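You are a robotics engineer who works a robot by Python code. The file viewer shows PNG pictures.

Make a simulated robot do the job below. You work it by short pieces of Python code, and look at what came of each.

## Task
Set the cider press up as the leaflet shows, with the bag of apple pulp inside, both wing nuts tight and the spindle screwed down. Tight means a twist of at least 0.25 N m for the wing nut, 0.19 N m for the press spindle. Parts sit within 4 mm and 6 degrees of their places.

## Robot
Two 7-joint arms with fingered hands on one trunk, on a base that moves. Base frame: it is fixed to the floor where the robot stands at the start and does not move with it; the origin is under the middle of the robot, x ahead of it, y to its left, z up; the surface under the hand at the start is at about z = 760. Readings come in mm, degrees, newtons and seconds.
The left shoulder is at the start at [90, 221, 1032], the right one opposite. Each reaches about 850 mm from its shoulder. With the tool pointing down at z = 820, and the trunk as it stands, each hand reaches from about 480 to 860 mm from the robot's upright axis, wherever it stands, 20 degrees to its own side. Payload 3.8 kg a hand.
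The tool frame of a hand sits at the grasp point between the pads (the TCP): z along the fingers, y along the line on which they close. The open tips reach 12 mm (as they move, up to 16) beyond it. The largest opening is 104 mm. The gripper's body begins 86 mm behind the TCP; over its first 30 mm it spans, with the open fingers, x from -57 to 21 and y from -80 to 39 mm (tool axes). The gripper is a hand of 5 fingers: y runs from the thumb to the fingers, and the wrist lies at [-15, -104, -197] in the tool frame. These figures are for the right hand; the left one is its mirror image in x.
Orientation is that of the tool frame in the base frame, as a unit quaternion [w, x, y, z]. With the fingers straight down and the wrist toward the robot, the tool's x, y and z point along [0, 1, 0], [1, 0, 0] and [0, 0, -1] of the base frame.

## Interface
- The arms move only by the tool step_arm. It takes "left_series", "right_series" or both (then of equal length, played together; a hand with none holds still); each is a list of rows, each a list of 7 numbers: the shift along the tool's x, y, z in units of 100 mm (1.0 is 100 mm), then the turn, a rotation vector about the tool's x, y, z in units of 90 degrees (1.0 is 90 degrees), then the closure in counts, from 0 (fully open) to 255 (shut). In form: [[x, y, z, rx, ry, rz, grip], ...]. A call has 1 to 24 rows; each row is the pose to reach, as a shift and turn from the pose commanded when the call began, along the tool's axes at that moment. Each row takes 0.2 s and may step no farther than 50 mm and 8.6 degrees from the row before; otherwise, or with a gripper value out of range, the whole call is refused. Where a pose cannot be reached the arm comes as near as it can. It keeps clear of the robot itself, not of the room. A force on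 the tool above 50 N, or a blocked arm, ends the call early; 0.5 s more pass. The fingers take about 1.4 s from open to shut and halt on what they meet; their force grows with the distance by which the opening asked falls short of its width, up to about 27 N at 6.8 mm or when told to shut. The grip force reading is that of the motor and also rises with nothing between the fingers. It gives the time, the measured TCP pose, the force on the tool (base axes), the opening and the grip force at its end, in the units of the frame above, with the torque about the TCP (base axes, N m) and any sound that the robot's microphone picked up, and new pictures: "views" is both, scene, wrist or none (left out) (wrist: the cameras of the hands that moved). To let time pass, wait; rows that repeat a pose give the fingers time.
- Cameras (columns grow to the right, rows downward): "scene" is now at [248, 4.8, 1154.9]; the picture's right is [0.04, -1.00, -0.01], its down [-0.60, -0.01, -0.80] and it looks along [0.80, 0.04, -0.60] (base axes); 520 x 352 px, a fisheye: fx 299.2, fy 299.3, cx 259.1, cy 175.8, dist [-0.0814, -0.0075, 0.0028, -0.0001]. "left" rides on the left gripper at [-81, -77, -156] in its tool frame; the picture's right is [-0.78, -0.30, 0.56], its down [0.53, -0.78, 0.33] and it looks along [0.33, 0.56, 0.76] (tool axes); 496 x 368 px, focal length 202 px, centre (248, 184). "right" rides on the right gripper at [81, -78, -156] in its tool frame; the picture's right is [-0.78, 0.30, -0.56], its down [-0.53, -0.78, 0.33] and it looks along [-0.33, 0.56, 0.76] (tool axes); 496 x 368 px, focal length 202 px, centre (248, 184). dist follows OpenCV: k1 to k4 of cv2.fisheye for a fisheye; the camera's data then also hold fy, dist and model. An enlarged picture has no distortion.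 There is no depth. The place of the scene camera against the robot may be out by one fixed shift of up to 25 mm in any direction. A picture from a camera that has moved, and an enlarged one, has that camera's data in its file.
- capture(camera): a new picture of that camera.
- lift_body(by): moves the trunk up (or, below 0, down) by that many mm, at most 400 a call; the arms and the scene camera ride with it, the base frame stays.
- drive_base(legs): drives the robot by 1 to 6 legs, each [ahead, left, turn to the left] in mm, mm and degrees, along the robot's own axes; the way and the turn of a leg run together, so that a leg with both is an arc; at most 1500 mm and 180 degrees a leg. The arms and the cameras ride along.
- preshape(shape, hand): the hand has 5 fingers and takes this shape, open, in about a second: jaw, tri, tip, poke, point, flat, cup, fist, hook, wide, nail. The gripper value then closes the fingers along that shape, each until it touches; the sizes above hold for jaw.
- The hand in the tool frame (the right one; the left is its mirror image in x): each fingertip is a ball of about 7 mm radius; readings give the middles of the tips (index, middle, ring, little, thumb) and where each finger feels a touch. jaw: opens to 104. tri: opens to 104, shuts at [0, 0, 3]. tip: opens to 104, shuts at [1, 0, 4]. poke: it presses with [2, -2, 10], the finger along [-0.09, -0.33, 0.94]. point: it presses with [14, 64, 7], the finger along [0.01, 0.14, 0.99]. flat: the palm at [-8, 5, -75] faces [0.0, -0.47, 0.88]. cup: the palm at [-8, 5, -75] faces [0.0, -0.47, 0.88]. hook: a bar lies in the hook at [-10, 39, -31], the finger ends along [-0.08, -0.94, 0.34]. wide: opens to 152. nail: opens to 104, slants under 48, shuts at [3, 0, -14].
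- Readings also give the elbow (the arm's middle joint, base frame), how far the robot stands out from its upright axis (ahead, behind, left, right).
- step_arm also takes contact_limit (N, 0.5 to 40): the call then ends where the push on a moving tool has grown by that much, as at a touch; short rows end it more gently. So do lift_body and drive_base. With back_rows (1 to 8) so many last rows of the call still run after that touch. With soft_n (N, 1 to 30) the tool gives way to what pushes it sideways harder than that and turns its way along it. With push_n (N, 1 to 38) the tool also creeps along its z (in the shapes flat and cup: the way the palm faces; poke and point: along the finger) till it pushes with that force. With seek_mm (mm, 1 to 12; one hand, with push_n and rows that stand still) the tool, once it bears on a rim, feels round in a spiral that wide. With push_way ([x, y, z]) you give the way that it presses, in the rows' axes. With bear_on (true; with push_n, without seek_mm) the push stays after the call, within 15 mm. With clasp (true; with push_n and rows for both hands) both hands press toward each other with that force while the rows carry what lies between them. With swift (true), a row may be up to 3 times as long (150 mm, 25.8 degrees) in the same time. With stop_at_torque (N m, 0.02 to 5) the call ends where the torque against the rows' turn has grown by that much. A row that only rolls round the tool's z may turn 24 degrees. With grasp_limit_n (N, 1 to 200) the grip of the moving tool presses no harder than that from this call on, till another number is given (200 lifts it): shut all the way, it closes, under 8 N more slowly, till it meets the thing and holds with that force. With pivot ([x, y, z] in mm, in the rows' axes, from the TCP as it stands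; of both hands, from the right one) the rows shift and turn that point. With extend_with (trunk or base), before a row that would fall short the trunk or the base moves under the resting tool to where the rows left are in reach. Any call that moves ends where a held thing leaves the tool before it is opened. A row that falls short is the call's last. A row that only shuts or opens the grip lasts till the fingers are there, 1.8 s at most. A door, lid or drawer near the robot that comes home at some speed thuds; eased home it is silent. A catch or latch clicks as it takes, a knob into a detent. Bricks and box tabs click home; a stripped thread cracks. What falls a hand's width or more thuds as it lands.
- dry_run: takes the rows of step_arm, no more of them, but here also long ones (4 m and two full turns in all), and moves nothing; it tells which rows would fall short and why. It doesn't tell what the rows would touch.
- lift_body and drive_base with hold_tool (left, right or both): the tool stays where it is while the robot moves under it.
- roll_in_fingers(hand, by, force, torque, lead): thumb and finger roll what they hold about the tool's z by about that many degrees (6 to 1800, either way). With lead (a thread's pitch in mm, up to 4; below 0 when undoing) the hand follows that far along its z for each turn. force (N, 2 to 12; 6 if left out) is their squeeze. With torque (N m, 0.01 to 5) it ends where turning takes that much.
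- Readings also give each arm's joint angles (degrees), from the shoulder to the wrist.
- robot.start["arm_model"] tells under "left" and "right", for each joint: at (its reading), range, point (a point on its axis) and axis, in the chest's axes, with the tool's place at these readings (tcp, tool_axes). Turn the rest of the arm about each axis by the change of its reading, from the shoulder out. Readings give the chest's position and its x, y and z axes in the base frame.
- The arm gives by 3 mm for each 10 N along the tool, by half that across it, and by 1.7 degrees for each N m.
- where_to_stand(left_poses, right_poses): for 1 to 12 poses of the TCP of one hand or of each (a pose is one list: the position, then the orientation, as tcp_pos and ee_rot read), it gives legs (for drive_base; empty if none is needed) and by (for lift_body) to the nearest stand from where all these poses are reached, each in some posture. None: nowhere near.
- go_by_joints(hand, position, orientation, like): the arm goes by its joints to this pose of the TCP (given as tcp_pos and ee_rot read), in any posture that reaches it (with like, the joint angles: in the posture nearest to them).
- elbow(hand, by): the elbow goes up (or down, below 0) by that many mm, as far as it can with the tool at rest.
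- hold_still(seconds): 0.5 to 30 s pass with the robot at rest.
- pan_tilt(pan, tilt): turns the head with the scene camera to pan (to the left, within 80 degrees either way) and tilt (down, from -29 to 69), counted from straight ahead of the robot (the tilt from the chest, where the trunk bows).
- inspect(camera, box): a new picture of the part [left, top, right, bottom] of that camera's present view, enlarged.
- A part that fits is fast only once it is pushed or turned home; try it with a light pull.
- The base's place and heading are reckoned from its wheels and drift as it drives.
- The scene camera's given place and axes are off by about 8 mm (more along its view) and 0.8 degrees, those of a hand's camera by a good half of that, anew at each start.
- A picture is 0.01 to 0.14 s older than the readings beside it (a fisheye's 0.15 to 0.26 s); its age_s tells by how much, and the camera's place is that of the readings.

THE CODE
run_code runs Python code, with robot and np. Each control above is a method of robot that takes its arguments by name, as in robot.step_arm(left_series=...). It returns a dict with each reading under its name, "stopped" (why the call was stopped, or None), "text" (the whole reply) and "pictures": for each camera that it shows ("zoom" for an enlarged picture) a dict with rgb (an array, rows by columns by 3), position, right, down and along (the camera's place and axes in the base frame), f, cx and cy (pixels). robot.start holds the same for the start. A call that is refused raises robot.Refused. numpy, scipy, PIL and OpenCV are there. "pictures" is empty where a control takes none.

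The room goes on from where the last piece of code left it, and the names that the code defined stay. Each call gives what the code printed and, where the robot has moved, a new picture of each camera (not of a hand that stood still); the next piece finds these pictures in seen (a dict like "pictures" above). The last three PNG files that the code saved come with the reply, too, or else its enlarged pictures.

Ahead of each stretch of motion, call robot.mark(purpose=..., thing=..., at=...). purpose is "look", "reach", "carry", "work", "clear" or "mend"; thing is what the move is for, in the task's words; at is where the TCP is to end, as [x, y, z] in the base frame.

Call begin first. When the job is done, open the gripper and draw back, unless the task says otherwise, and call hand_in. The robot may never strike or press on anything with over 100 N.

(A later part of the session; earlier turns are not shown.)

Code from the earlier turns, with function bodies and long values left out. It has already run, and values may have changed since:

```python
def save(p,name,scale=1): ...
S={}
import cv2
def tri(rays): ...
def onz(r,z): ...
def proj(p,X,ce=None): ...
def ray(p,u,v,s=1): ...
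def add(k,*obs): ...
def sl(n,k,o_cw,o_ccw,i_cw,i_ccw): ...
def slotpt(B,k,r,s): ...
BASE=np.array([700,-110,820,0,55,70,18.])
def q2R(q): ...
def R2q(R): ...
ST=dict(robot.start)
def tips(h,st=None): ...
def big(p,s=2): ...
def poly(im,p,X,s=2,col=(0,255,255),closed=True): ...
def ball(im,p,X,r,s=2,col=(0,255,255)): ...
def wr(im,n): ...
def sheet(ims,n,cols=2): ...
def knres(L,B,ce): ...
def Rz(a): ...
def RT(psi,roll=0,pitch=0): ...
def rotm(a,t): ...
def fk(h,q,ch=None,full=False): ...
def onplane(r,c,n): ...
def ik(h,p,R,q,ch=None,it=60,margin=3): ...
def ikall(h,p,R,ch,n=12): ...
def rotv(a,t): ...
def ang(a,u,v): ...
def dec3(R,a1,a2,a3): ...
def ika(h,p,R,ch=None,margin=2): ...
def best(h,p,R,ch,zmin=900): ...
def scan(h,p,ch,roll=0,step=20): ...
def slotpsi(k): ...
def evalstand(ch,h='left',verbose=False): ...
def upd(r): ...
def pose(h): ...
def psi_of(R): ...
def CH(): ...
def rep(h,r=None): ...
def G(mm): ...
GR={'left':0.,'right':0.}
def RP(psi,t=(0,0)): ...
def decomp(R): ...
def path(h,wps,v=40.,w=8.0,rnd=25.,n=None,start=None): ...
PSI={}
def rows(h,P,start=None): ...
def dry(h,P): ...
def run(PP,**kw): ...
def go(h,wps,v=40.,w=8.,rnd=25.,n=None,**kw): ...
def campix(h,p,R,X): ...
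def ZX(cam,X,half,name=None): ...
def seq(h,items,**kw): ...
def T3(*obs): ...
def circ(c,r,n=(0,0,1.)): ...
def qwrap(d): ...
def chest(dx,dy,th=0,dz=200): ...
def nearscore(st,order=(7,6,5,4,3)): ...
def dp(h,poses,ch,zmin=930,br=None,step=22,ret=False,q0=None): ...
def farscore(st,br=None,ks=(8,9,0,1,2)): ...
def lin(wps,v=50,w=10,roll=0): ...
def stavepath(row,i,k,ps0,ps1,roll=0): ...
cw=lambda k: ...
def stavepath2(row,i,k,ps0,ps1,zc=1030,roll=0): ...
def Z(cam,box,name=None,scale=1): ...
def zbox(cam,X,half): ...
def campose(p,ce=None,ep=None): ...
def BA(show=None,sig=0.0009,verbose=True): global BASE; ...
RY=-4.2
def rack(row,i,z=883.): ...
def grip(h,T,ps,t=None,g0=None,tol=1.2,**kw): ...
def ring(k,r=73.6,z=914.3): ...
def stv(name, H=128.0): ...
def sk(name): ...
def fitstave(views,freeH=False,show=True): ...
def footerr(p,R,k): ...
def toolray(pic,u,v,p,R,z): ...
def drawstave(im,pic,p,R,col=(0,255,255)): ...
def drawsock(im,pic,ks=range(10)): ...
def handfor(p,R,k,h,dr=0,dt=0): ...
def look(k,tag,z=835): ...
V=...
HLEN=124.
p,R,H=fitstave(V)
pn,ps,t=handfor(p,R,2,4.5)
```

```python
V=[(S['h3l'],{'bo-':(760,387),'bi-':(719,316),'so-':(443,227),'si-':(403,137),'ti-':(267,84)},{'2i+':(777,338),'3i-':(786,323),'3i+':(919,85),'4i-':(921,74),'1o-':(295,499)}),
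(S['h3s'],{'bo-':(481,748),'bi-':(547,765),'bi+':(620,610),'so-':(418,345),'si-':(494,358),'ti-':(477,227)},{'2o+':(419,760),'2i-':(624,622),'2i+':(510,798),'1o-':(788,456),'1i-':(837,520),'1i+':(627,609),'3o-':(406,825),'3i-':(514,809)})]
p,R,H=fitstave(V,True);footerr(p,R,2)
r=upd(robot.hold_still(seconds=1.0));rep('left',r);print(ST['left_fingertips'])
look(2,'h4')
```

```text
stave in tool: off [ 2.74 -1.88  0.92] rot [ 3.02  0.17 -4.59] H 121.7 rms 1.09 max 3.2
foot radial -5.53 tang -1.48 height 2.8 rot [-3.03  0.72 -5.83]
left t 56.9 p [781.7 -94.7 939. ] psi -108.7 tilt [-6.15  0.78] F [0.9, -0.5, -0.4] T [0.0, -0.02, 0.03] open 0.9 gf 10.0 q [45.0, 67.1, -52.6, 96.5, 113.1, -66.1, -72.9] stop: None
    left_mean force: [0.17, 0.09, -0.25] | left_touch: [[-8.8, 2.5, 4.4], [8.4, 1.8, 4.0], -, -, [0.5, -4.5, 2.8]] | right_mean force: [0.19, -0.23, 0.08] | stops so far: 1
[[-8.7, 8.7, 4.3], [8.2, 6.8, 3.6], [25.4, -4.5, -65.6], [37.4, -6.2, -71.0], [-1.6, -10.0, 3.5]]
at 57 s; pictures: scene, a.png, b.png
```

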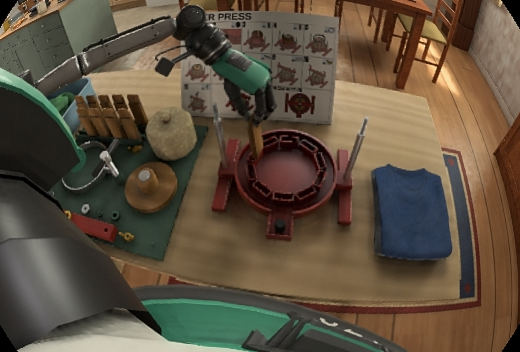

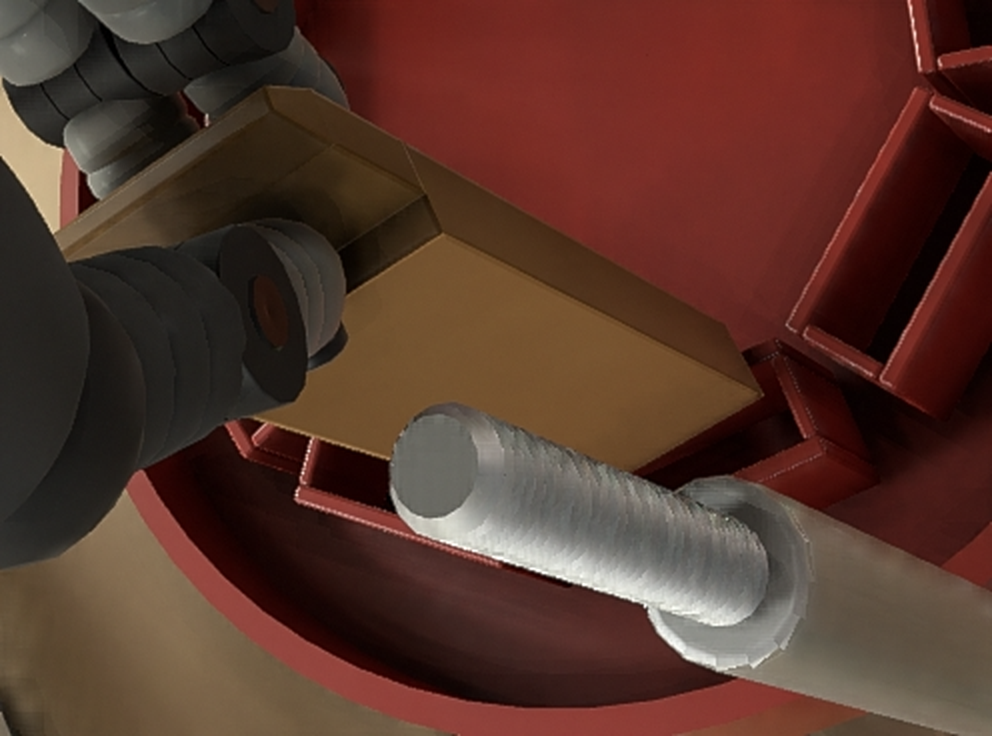

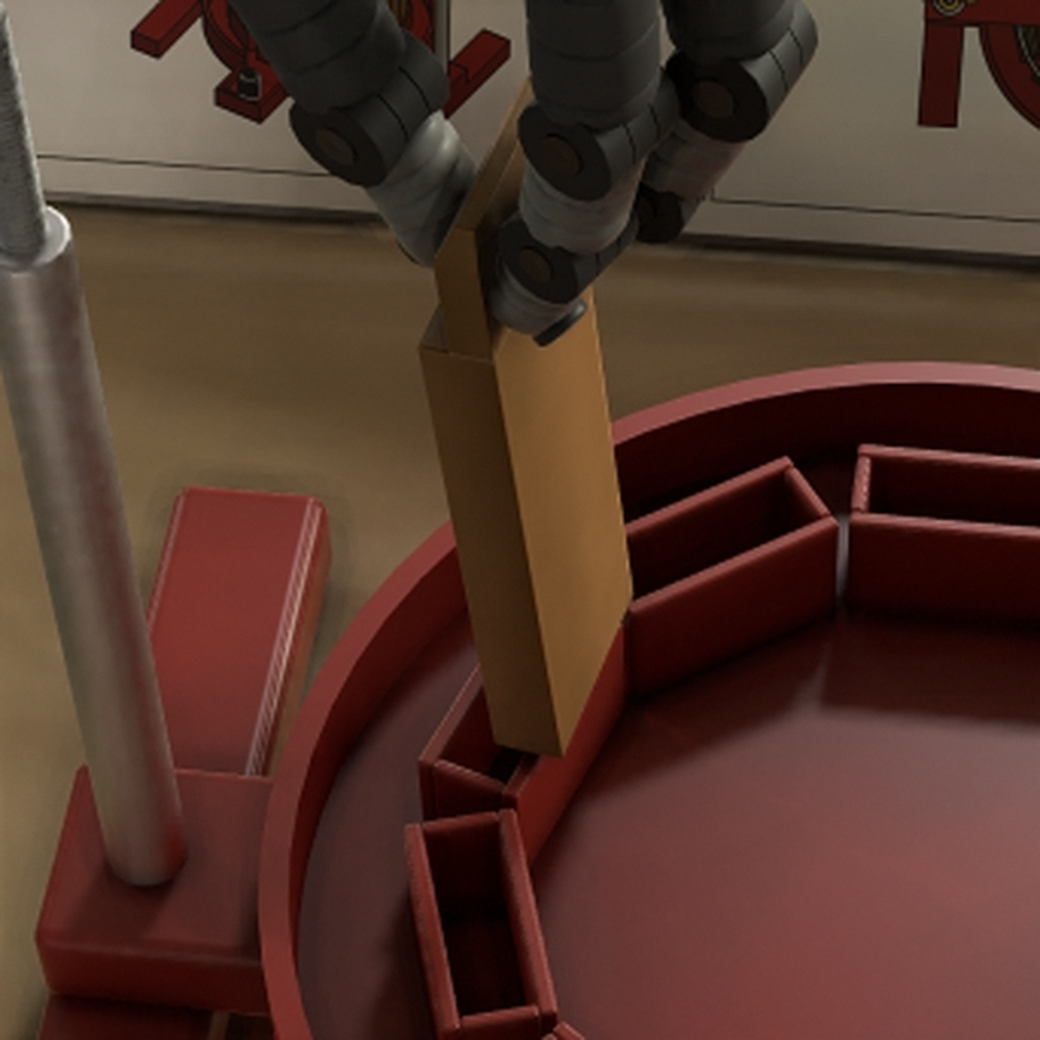

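```python
bl=zbox('left',ring(2,z=830),30);bs=zbox('scene',ring(2,z=830),18)
ims=[];ims2=[]
for i in range(4):
    a=Z('left',bl);b=Z('scene',bs);print(a['age_s'],b['age_s']);ims.append(a['rgb'][:,:]);ims2.append(b['rgb'])
sheet(ims,'a.png',2);sheet(ims2,'b.png',2)
r=robot.capture(camera='left');print(r['text'])
```

```text
0.039 0.23
0.039 0.23
0.039 0.23
0.039 0.23
taken
at 57 s; pictures: a.png, b.png
```

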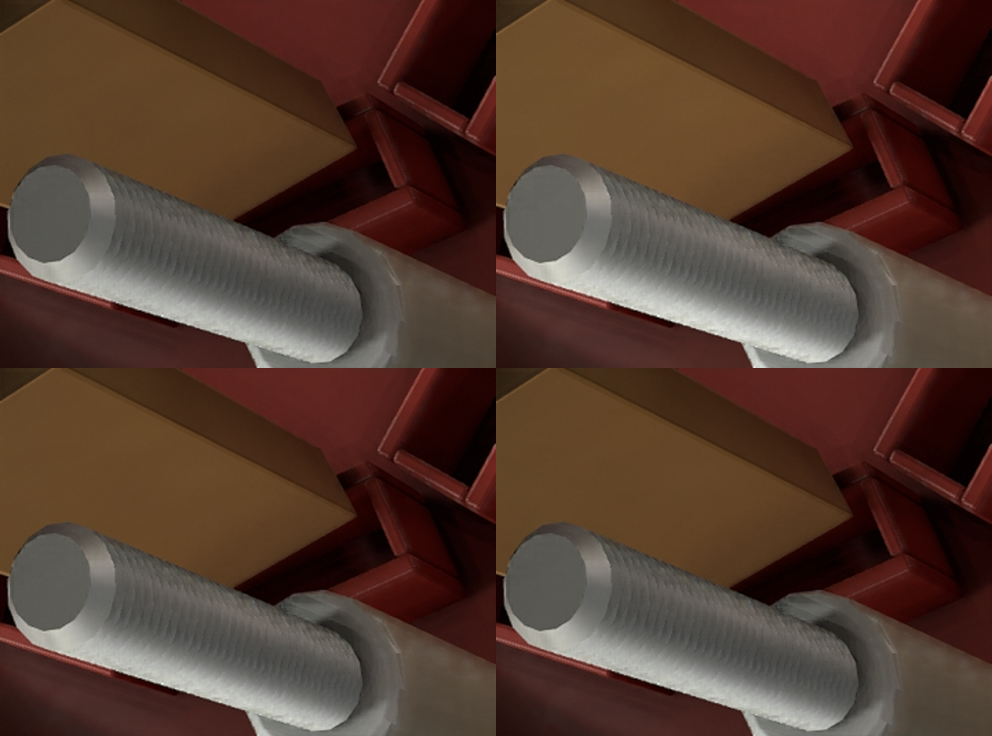

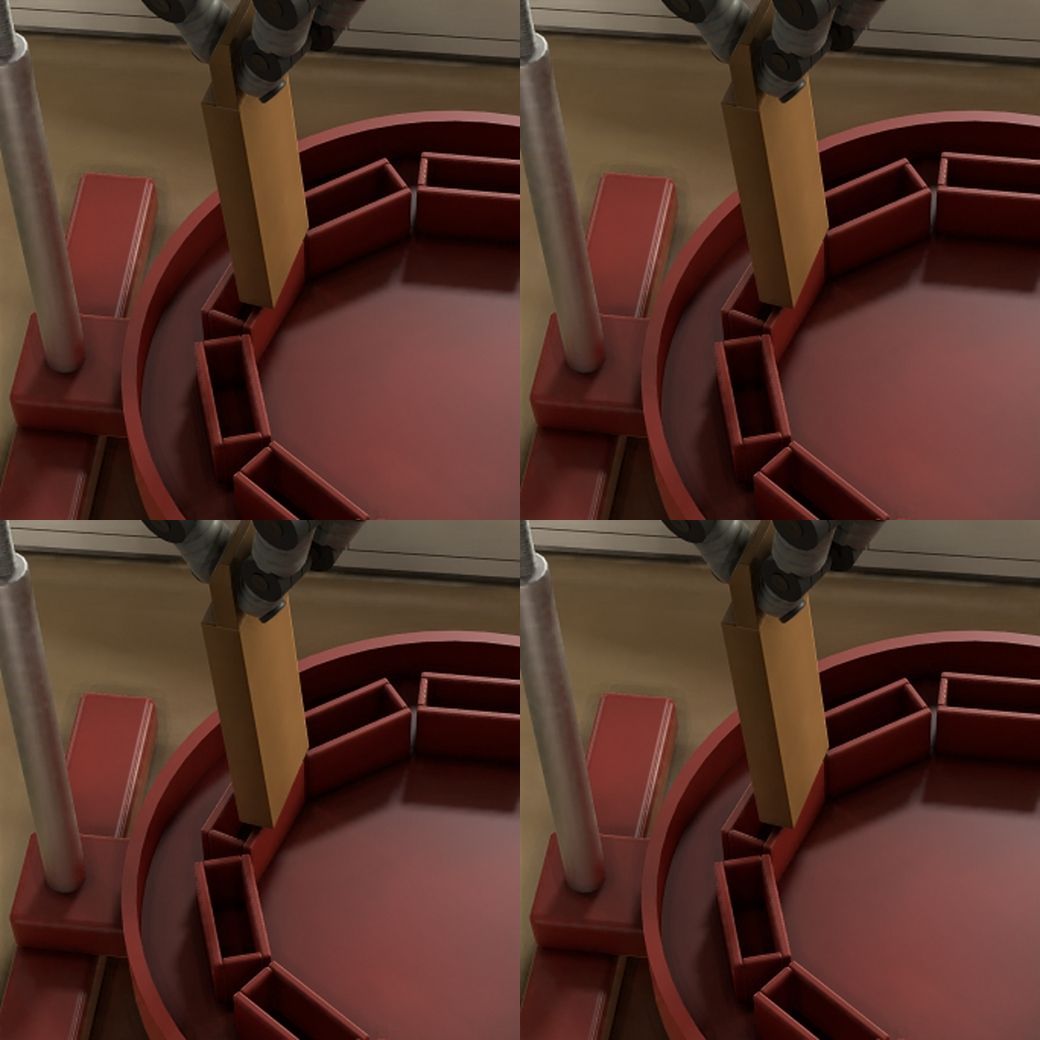

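```python
def woodmask(rgb):
    f=cv2.GaussianBlur(rgb.astype('float32'),(0,0),0.8);r_,g,b=f[...,0],f[...,1],f[...,2]
    return (g/(r_+1)>0.52)&(g/(r_+1)<0.85)&(b/(g+1)<0.72)&(r_>35)
def footpix():
    a=Z('left',bl);m=woodmask(a['rgb']).astype('uint8');m[200:]=0
    n,lab,st,_=cv2.connectedComponentsWithStats(m);m=lab==1+st[1:,4].argmax();ys,xs=np.nonzero(m)
    i=(xs+0.1*ys).argmax();o=onz(ray(a,xs[i],ys[i]),826)
    return np.r_[o[:2],m.sum()/1000]
print(footpix())
for i in range(4):
    r=upd(robot.hold_still(seconds=0.5));print(footpix(),ST['left_grip_force'],ST['left_opening'],np.array(ST['left_fingertips'])[[0,1,4]].ravel(),ST['left_touch'])
```

```text
[769.08 -88.08  53.76]
[768.85 -88.1   54.06] 10.1 0.9 [ -8.7   8.7   4.3   8.2   6.8   3.6  -1.6 -10.    3.5] [[-9.1, 4.0, 4.0], [7.3, 1.6, 4.3], None, None, [-0.5, -4.8, 2.9]]
[768.85 -88.08  54.08] 9.9 0.9 [ -8.7   8.7   4.3   8.2   6.8   3.6  -1.6 -10.    3.5] [[-9.6, 3.0, 4.3], [8.2, 2.3, 3.7], None, None, [0.5, -4.6, 2.9]]
[768.86 -87.97  54.16] 10.1 0.9 [ -8.7   8.7   4.3   8.2   6.8   3.6  -1.6 -10.    3.5] [[-7.8, 2.9, 4.0], [8.1, 2.3, 3.8], None, None, [-0.3, -4.4, 2.7]]
[768.86 -87.97  54.25] 9.3 0.9 [ -8.7   8.7   4.3   8.2   6.8   3.6  -1.6 -10.    3.5] [[-8.4, 2.8, 4.1], [8.1, 2.4, 3.9], None, None, [0.0, -5.3, 3.3]]
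at 59 s; pictures: scene, 246_zoom.png, 248_zoom.png, 250_zoom.png
```

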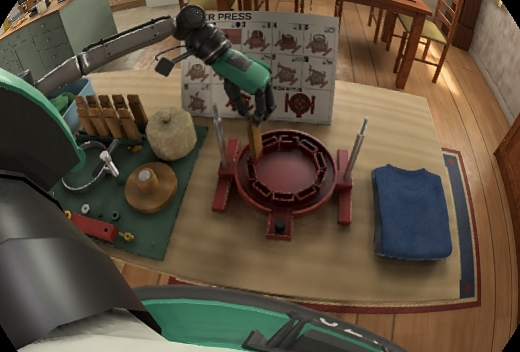

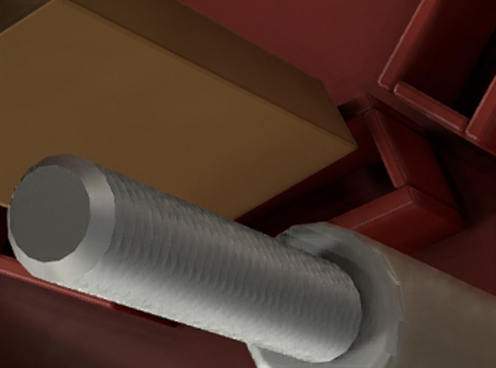

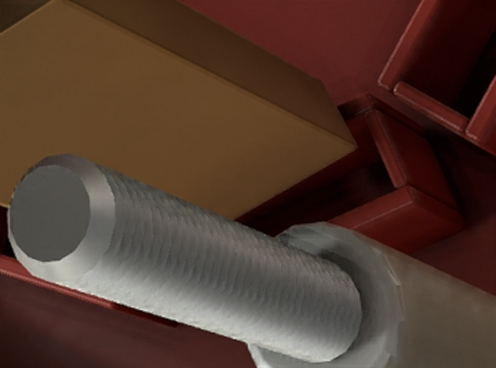

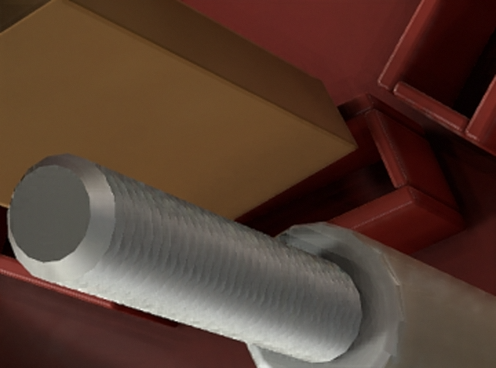

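```python
V=[(S['h4l'],{'bo-':(764,395),'bi-':(725,322),'so-':(441,232),'si-':(404,143),'ti-':(268,87)},{'2i+':(777,338),'3i-':(786,323),'3i+':(919,85),'4i-':(921,74),'1o-':(295,499)}),
(S['h4s'],{'bo-':(495,744),'bi-':(562,756),'bi+':(634,596),'so-':(418,346),'si-':(494,359),'ti-':(474,232)},{'2o+':(419,760),'2i+':(510,798),'1o-':(788,456),'1i-':(837,520),'3o-':(406,825),'3i-':(514,809)})]
p,R,H=fitstave(V,True);footerr(p,R,2)
HLEN=H
pn,ps,t=handfor(p,R,2,3.0);print(pn,ps,t)
r=go('left',[(pn,ps,t)],n=4);print(pose('left')[0]-pn)
look(2,'h5')
```

```text
stave in tool: off [ 2.72 -2.06  0.99] rot [ 2.68  1.34 -3.92] H 122.9 rms 1.63 max 7.2
foot radial -6.20 tang -3.94 height 2.7 rot [-3.47  1.95 -5.23]
[781.56 -94.91 938.32] -113.8232331338606 [-2.72 -1.25]
left t 60.2 p [782.3 -94.6 939.4] psi -113.9 tilt [-2.57 -1.1 ] F [-0.6, 0.5, 0.8] T [-0.01, -0.04, 0.01] open 0.1 gf 9.9 q [48.8, 63.3, -54.1, 93.6, 109.5, -73.4, -72.9] stop: None
    left_touch: [[-9.1, 2.5, 3.9], [8.5, 2.4, 4.1], -, -, [0.0, -4.9, 3.3]] | left joints allow a turn about the tool's z of: [120.0, -210.0] | stops so far: 1
[0.74 0.31 1.08]
at 60 s; pictures: scene, left, a.png, b.png
```

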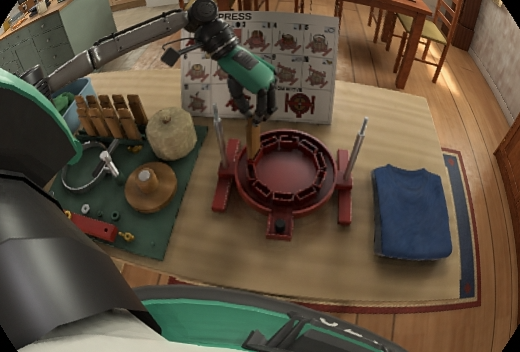

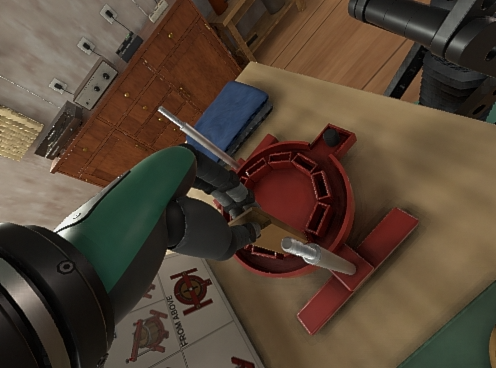

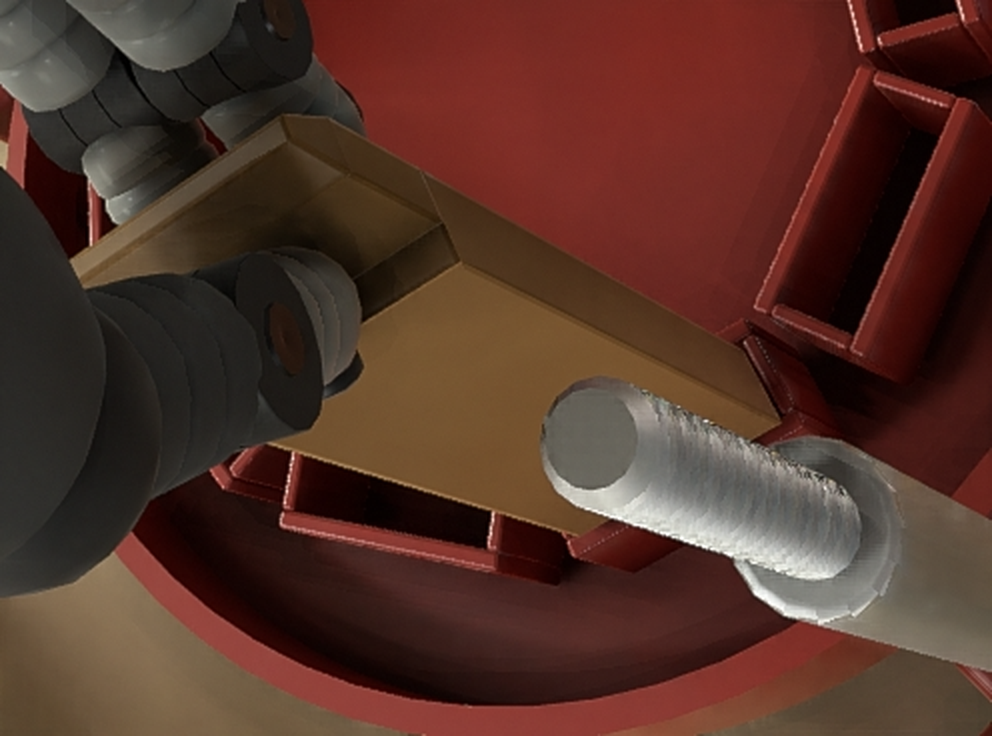

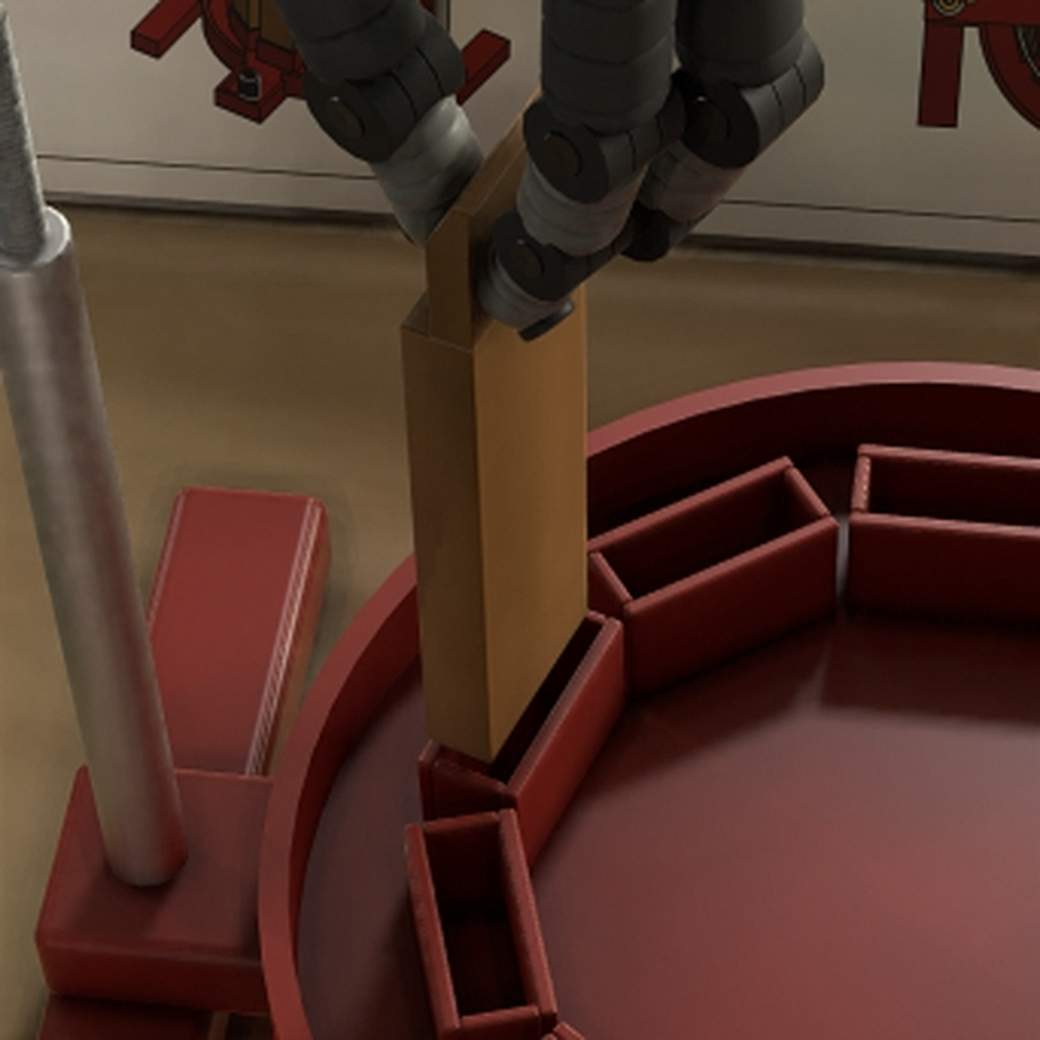

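```python
V=[(S['h5l'],{'bo-':(782,420),'bi-':(745,350),'bo+':(579,536),'so-':(461,262),'si-':(423,170),'ti-':(283,115)},{'2i+':(746,318),'2o-':(573,559),'3i-':(753,303),'3i+':(865,66),'4i-':(865,56),'1o-':(279,526),'1o+':(497,572),'3o-':(863,363)}),
(S['h5s'],{'bo-':(429,738),'bi-':(491,763),'bi+':(586,613),'so-':(401,327),'si-':(473,350),'ti-':(471,214)},{'2o+':(419,760),'2i+':(510,798),'2i-':(624,622),'1o-':(788,456),'1i-':(837,520),'1i+':(627,609),'3o-':(406,825),'3i-':(514,809)})]
p,R,H=fitstave(V,True);footerr(p,R,2)
p,R,H=fitstave(V);footerr(p,R,2)
p1,R1,_=fitstave(V[:1]);footerr(p1,R1,2)
```

```text
stave in tool: off [ 2.84 -2.33  0.66] rot [ 3.03  0.2  -3.65] H 123.1 rms 1.12 max 5.3
foot radial 1.86 tang 1.10 height 4.5 rot [ 0.53 -0.95  0.38]
stave in tool: off [ 2.87 -2.33  0.73] rot [ 3.04  0.17 -3.64] H 122.9 rms 1.12 max 5.3
foot radial 1.86 tang 1.13 height 4.4 rot [ 0.53 -0.99  0.39]
stave in tool: off [ 2.63 -2.13  1.32] rot [ 3.1   0.28 -3.39] H 122.9 rms 1.16 max 5.3
foot radial 1.77 tang 1.16 height 3.8 rot [ 0.59 -0.87  0.64]
at 60 s; pictures: none, as the robot has not moved
```

```python
def hold_model(p,R):
    p0,Rh=pose('left');HELD['p']=Rh.T@(p-p0);HELD['R']=Rh.T@R
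HELD={}
def stave_now():
    p0,Rh=pose('left');return p0+Rh@HELD['p'],Rh@HELD['R']
def foot(k):
    p,R=stave_now();a=BASE[3]+np.radians(36*k);rad=np.array([np.cos(a),np.sin(a),0]);tan=np.array([-rad[1],rad[0],0])
    F=p+R@np.array([0,-2.5,HLEN-11])-(BASE[:3]+rad*(BASE[4]+BASE[5])/2);return F,np.array([F@rad,F@tan,F[2]])
def shiftrows(ds,g=None,**kw):
    """pure translations (base axes) from the commanded pose"""
    _,R=pose('left');g=GR['left'] if g is None else g
    gs=g if isinstance(g,list) else [g]*len(ds)
    r=upd(robot.step_arm(left_series=[[*map(float,R.T@np.array(d,float)/100),0,0,0,float(x)] for d,x in zip(ds,gs)],**kw));GR['left']=gs[-1];rep('left',r);return r
hold_model(p,R);F,e=foot(2)
r=shiftrows([-F+[0,0,2.5]]*2);print(foot(2)[1])
```

```text
left t 61.0 p [782.7 -97.9 936.5] psi -113.9 tilt [-2.49 -1.23] F [-0.5, -0.3, 0.1] T [-0.01, 0.02, -0.02] open 0.1 gf 9.7 q [48.8, 62.8, -54.3, 93.4, 109.2, -73.2, -72.8] stop: None
    left_touch: [[-8.9, 3.7, 4.4], [7.9, 1.8, 4.0], -, -, [-0.6, -5.3, 3.1]] | left joints allow a turn about the tool's z of: [120.0, -210.0] | stops so far: 1
[-0.91 -0.11  1.49]
at 61 s; pictures: scene
```

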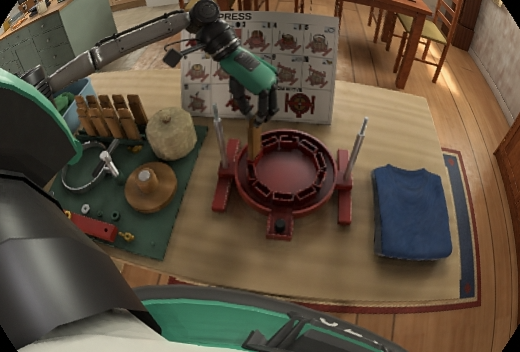

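```python
look(2,'h6')
```

```text
at 61 s; pictures: a.png, b.png
```

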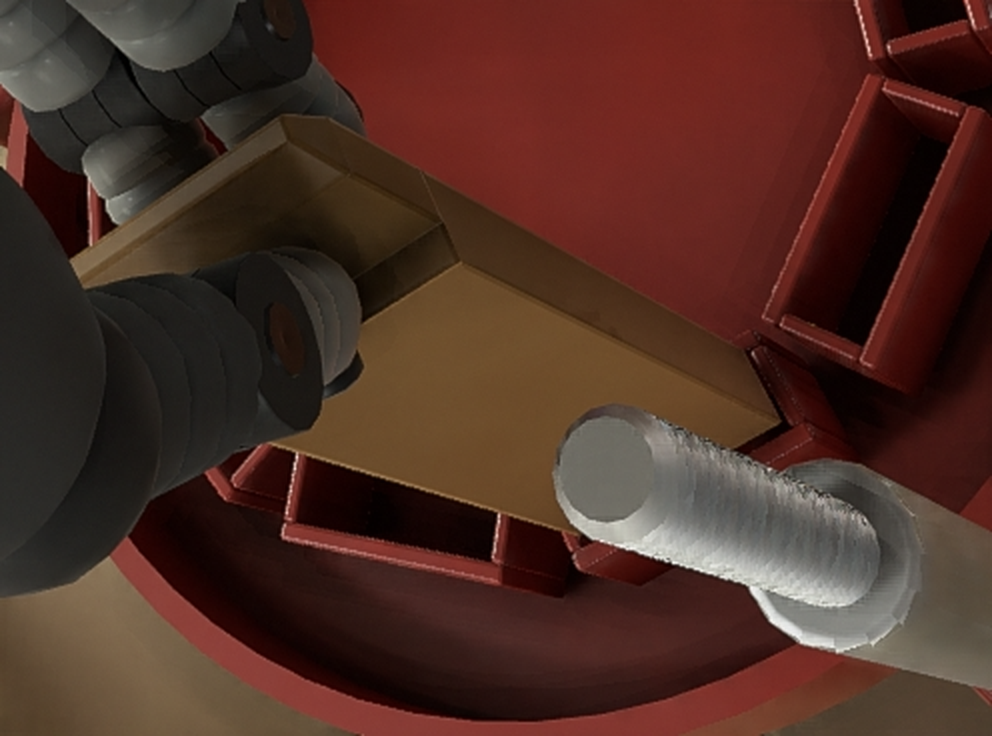

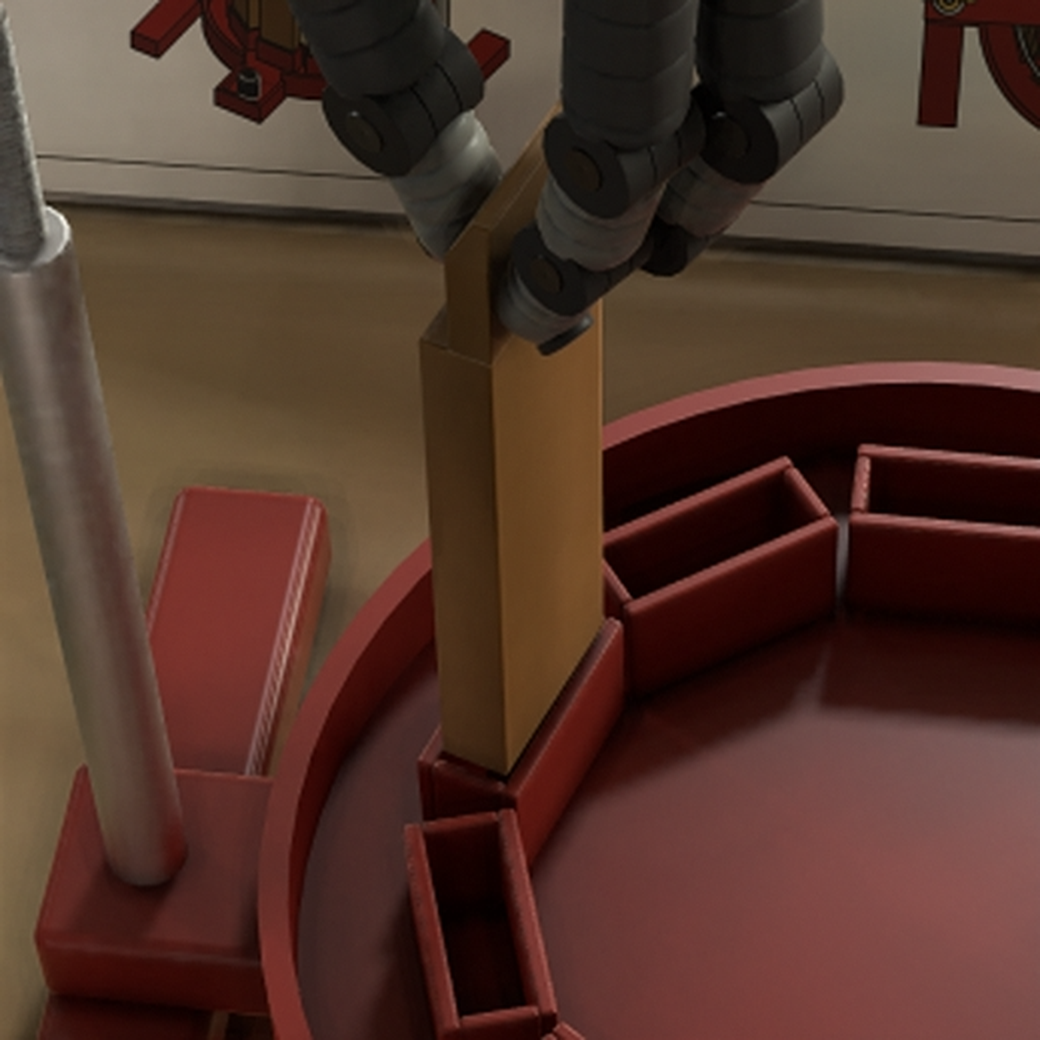

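```python
F,e=foot(2);d=-F*[.6,.6,0]
r=shiftrows([d+[0,0,-z] for z in(0.5,2,4,7,11,15,19,23,26,29)],contact_limit=3);print(foot(2)[1])
look(2,'h7')
```

```text
left t 63.5 p [784.8 -98.7 912.7] psi -113.9 tilt [-2.49 -1.23] F [0.5, -0.3, 2.0] T [0.01, -0.01, 0.01] open 0.1 gf 10.5 q [47.0, 61.2, -54.8, 91.2, 108.1, -71.8, -74.8] stop: stopped in row 10 (left hand): the force on the tool changed by as much as was asked; the commanded pose now lies on the row's line, as far along as the tool got
    left_touch: [[-9.3, 3.1, 3.3], [7.8, 2.2, 3.5], -, -, [0.0, -5.1, 3.2]] | left joints allow a turn about the tool's z of: [120.0, -210.0] | stops so far: 1 | stopped in row 10 (left hand): the force on the tool changed by as much as was asked; the commanded pose now lies on the row's line, as far along as the tool got
[ -0.95  -2.36 -22.31]
at 63 s; pictures: scene, left, a.png, b.png
```

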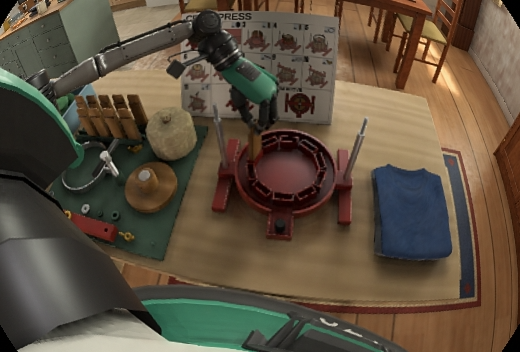

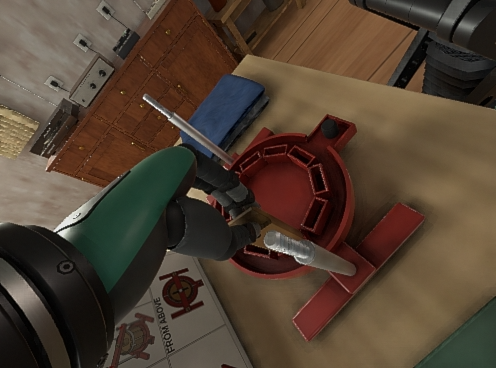

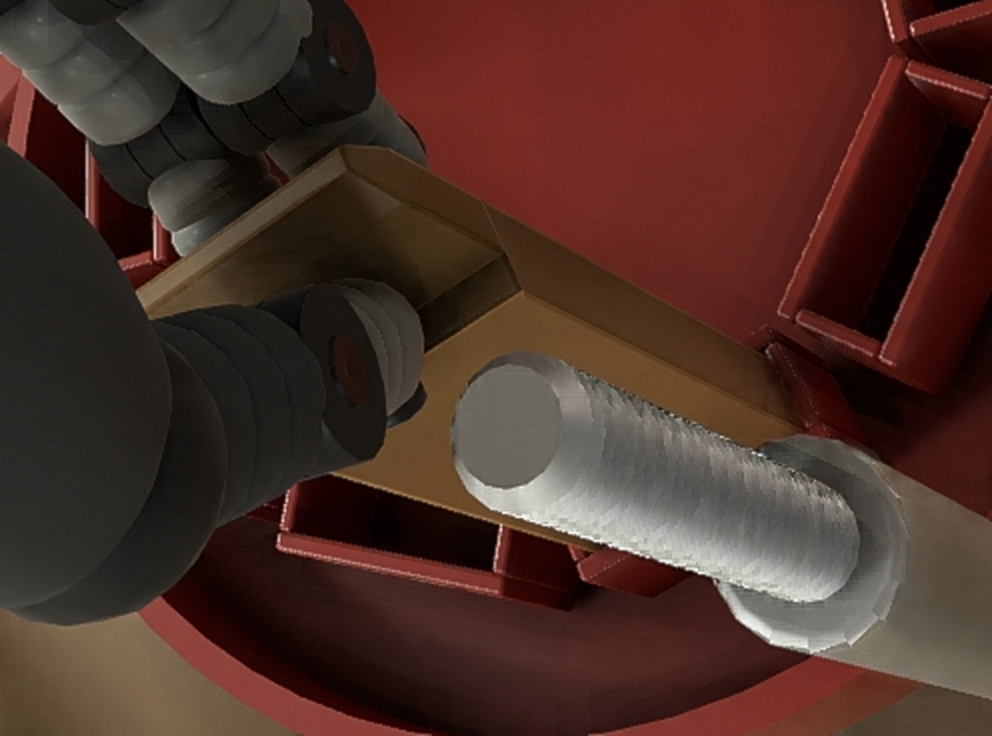

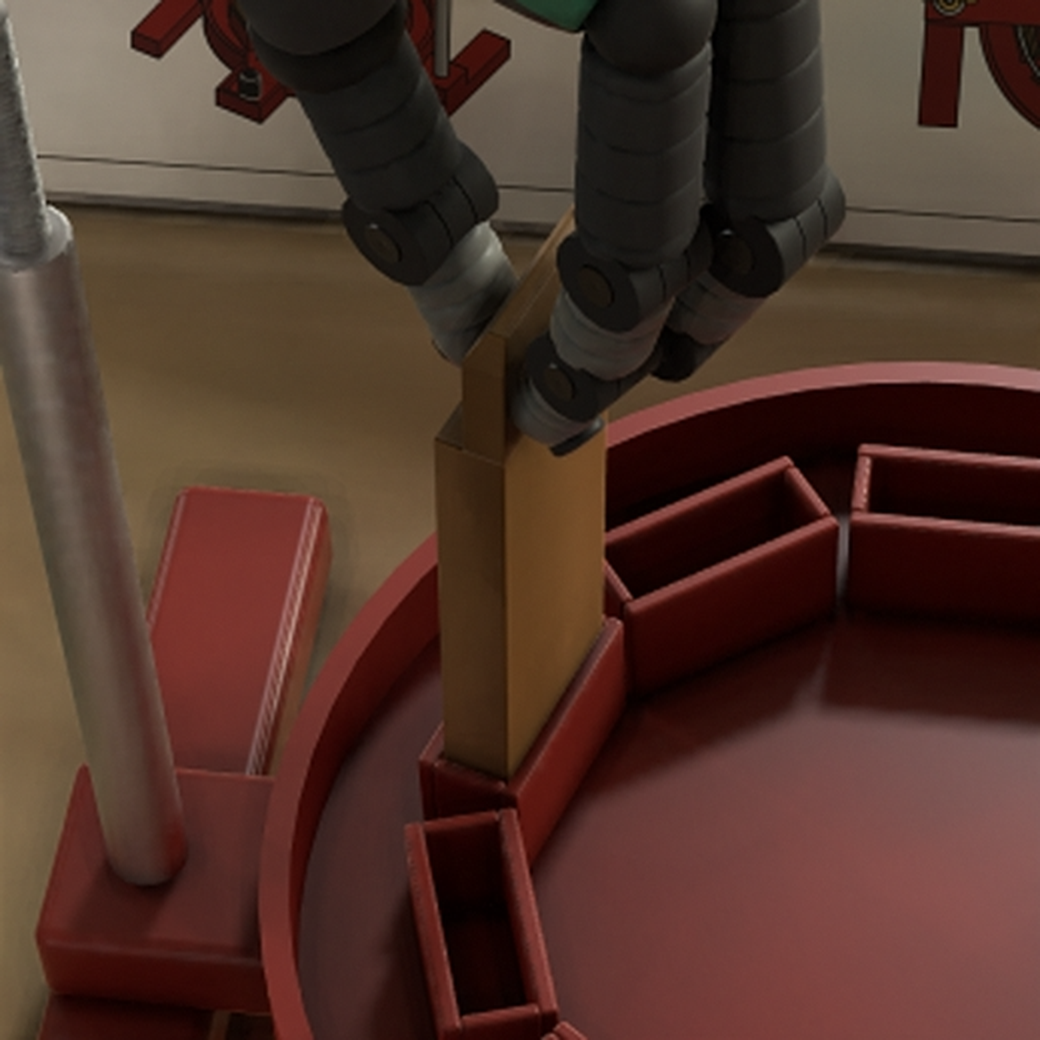

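```python
r=shiftrows([[0,0,-z] for z in(1.5,3,4.5,6)],contact_limit=8);print(foot(2)[1])
r=shiftrows([[0,0,0]],g=G(28))
look(2,'h8')
```

```text
left t 65.0 p [784.1 -98.4 913.1] psi -113.8 tilt [-2.69 -1.07] F [0.2, 0.0, 2.2] T [-0.03, 0.0, 0.05] open 0.2 gf 10.0 q [46.9, 61.2, -54.6, 91.1, 108.1, -71.7, -75.0] stop: stopped in row 4 (left hand): the force on the tool changed by as much as was asked; the commanded pose now lies on the row's line, as far along as the tool got
    left_touch: [[-8.8, 3.0, 4.0], [8.1, 2.1, 4.2], -, -, [-0.1, -5.4, 2.9]] | left joints allow a turn about the tool's z of: [120.0, -210.0] | stops so far: 1 | stopped in row 4 (left hand): the force on the tool changed by as much as was asked; the commanded pose now lies on the row's line, as far along as the tool got
[ -1.32  -1.87 -21.93]
left t 66.9 p [783.9 -97.7 912.9] psi -113.8 tilt [-2.69 -1.07] F [0.7, 0.3, 0.3] T [-0.03, 0.01, 0.01] open 26.1 gf 0.1 q [46.7, 61.3, -54.6, 91.0, 108.2, -71.6, -75.2] stop: None
    left_mean force: [0.12, 0.16, 0.6] | right_mean force: [0.1, -0.18, 0.03] | left joints allow a turn about the tool's z of: [120.0, -210.0] | stops so far: 1
at 67 s; pictures: scene, left, a.png, b.png
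```

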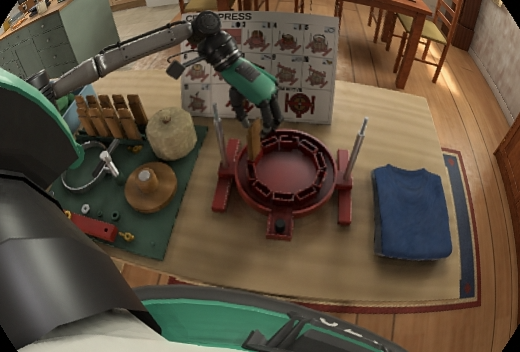

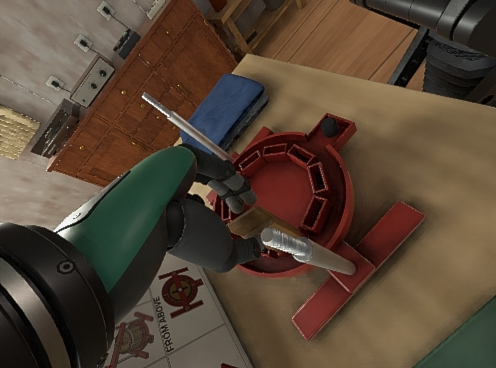

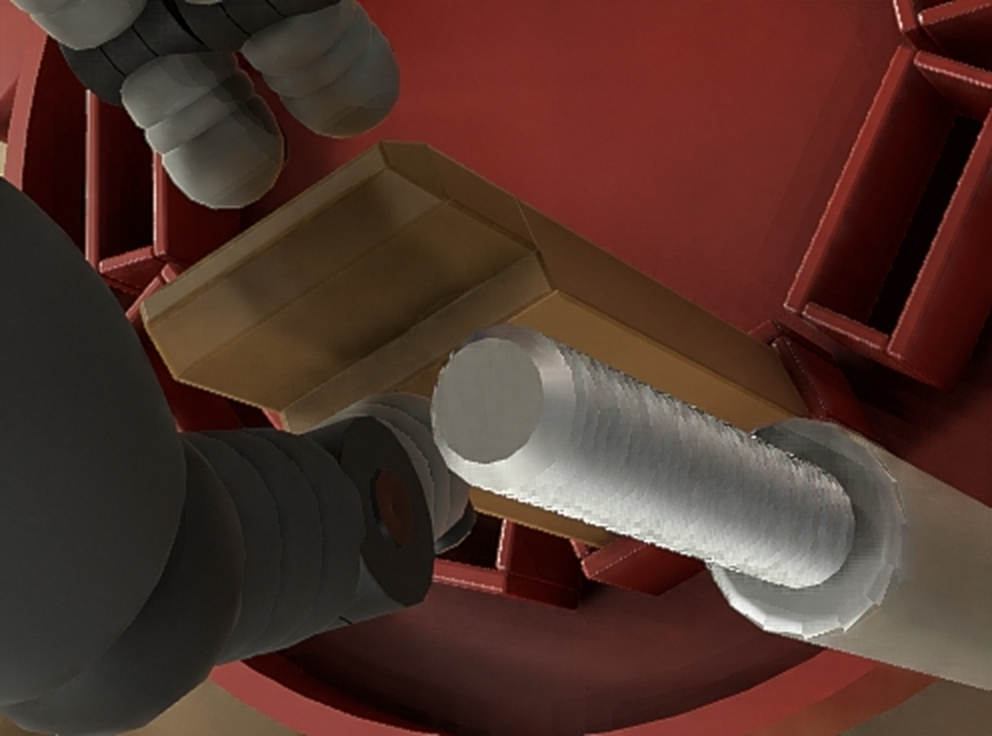

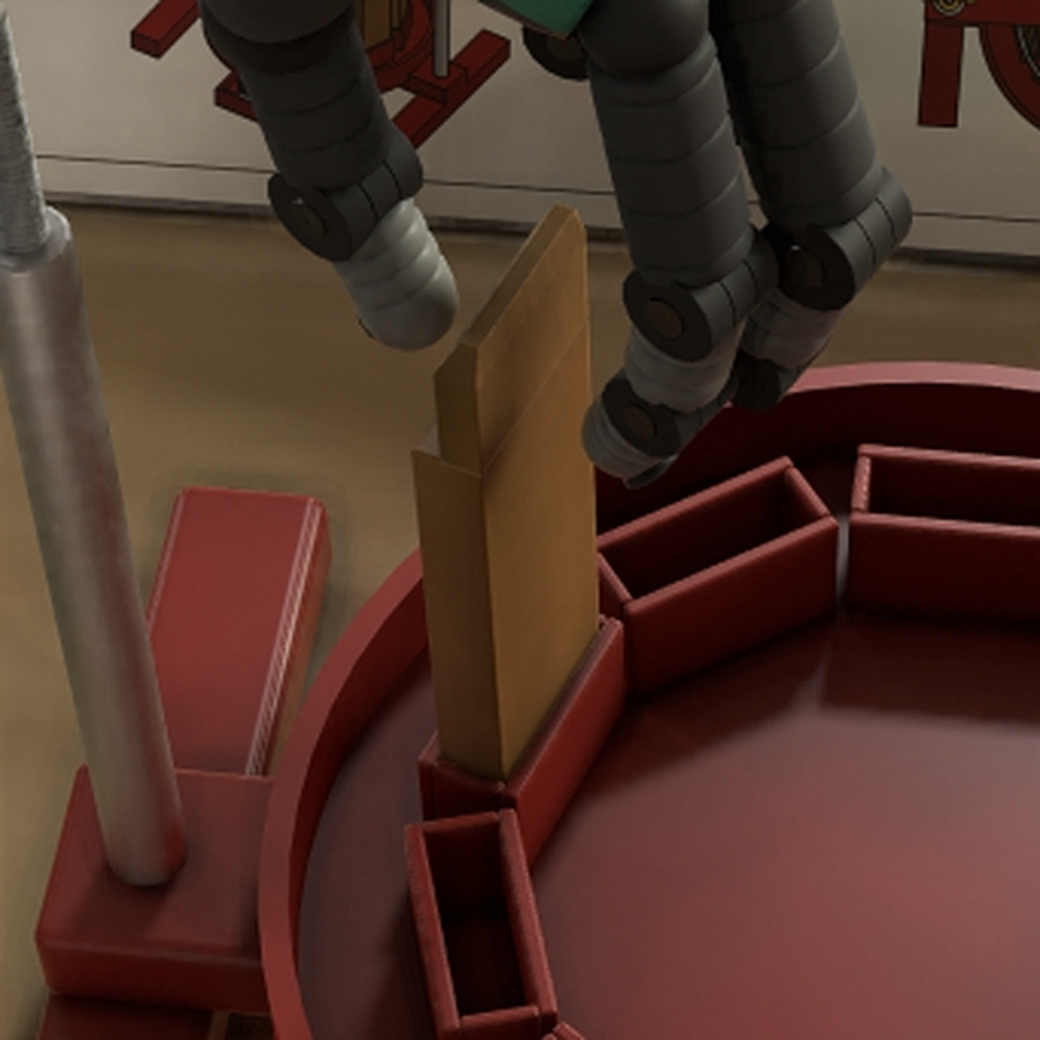

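```python
V=[(S['h8l'],{'so-':(555,289),'si-':(518,199),'ti-':(381,142),'ti+':(140,300)},{'2i+':(773,319),'3i-':(782,304),'3i+':(901,44),'1o+':(504,593)}),
(S['h8s'],{'so-':(413,450),'si-':(482,474),'ti-':(475,346),'ti+':(570,207)},{'2o+':(419,760),'2i+':(510,798),'2i-':(624,622),'1o-':(788,456),'1i-':(837,520),'3o-':(406,825),'3i-':(514,809)})]
p,R,H=fitstave(V);footerr(p,R,2);print(p,ring(2))
def rack(row,i,z=883.3):
    u=np.array([np.cos(np.radians(RY)),np.sin(np.radians(RY)),0]);v=np.array([-u[1],u[0],0])
    return np.array([850.6,246.3,z])+v*53.6*i+u*54.6*row
a=rack(0,3);p0,_=pose('left');print(a)
PL=path('left',[(p0+[0,0,45],None,(-1,0)),(p0+[25,10,105],PSI['left']+8),(a+[0,-60,110],RY-8),(a+[0,0,40],RY),(a+[0,0,1.5],RY)],v=42,rnd=25)
dry('left',PL);print(len(PL));print(np.array([q[0] for q in PL]))
```

```text
stave in tool: off [-0.98 -4.09 -0.4 ] rot [ 0.9   1.22 -2.61] H 122.9 rms 1.12 max 3.2
foot radial -2.93 tang 0.31 height -21.1 rot [-1.76  0.02  1.26]
[784.67 -93.55 913.13] [784.84 -94.14 914.3 ]
[862.38 406.67 883.3 ]
dry left 19 every row is in reach | left fingertips at the last pose, as now bent (base frame): [[882.0, 397.0, 881.0], [884.0, 413.0, 881.0], [857.0, 433.0, 941.0], [857.0, 444.0, 947.0], [839.0, 409.0, 882.0]]
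19
[[ 784.06  -97.64  938.14]
 [ 791.76  -94.55  976.4 ]
 [ 805.98  -86.05 1009.85]
 [ 812.69  -56.89 1016.16]
 [ 817.06  -21.4  1014.15]
 [ 821.43   14.08 1012.14]
 [ 825.8    49.57 1010.13]
 [ 830.17   85.06 1008.12]
 [ 834.54  120.55 1006.11]
 [ 838.91  156.03 1004.1 ]
 [ 843.28  191.52 1002.09]
 [ 847.65  227.01 1000.08]
 [ 852.01  262.5   998.07]
 [ 856.38  297.98  996.06]
 [ 860.65  333.25  993.36]
 [ 862.36  363.06  974.07]
 [ 862.38  389.17  943.64]
 [ 862.38  405.87  909.77]
 [ 862.38  406.67  884.8 ]]
at 67 s; pictures: scene
```

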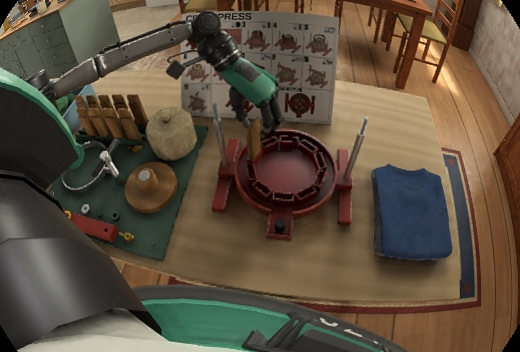

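```python
robot.mark(purpose='reach',thing='stave 2',at=[float(x) for x in a])
PL=path('left',[(p0+[0,0,45],None,(-1,0)),(p0+[25,10,105],PSI['left']+8),(a+[0,-50,110],RY-6),(a+[0,0,50],RY),(a+[0,0,1.5],RY)],v=42,rnd=22)
r=run({'left':PL})
r=grip('left',a,RY,g0=G(18),tol=1.5,grasp_limit_n=10);print(ST['left_fingertips'])
def carry(k,ps,vias,tilt=(-3,0),h=12,check=True):
    p0,_=pose('left');b=ring(k,z=822.3+h+112)
    PL=path('left',[(p0+[0,0,42],RY)]+vias+[(b+[0,0,45],ps,tilt),(b,ps,tilt)],v=40,rnd=22)
    if check: dry('left',PL+path('left',[(ring(k),ps,tilt)],start=PL[-1][:2],n=2))
    return PL
p0,_=pose('left');k=1
PL=carry(1,cw(1),[(p0+[-22,-12,140],RY-3),([860,-20,1040],-110)]);print(len(PL))
```

```text
left t 71.3 p [862.5 405.1 884.3] psi -4.5 tilt [-0.17 -0.32] F [0.1, 0.2, 0.0] T [0.02, -0.01, 0.0] open 26.1 gf 0.1 q [47.2, 96.4, -88.0, 62.7, 154.1, -25.1, -53.2] stop: None
    left joints allow a turn about the tool's z of: [10.0, 0.0] | stops so far: 1
left t 73.1 p [862.2 407.4 883.5] psi -4.0 tilt [-0.07  0.25] F [0.9, -0.2, 0.2] T [-0.01, 0.02, 0.01] open 3.9 gf 10.1 q [46.8, 96.4, -87.8, 62.9, 153.2, -24.4, -52.3] stop: None
    left_mean force: [-0.3, -0.09, 0.0] | left_touch: [[-9.6, 3.0, 3.4], [7.8, 2.9, 3.5], -, -, [-1.0, -5.4, 1.7]] | right_mean force: [-0.22, -0.07, -0.22] | left joints allow a turn about the tool's z of: [30.0, 0.0] | stops so far: 1
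[[-9.6, 6.8, 3.8], [7.8, 7.4, 3.8], [25.3, -7.2, -58.0], [36.3, -8.1, -63.6], [0.5, -11.3, 3.3]]
dry left 24 every row is in reach | left fingertips at the last pose, as now bent (base frame): [[809.0, -117.0, 911.0], [819.0, -131.0, 911.0], [843.0, -136.0, 972.0], [850.0, -144.0, 978.0], [829.0, -115.0, 911.0]]
23
at 73 s; pictures: scene, left
```

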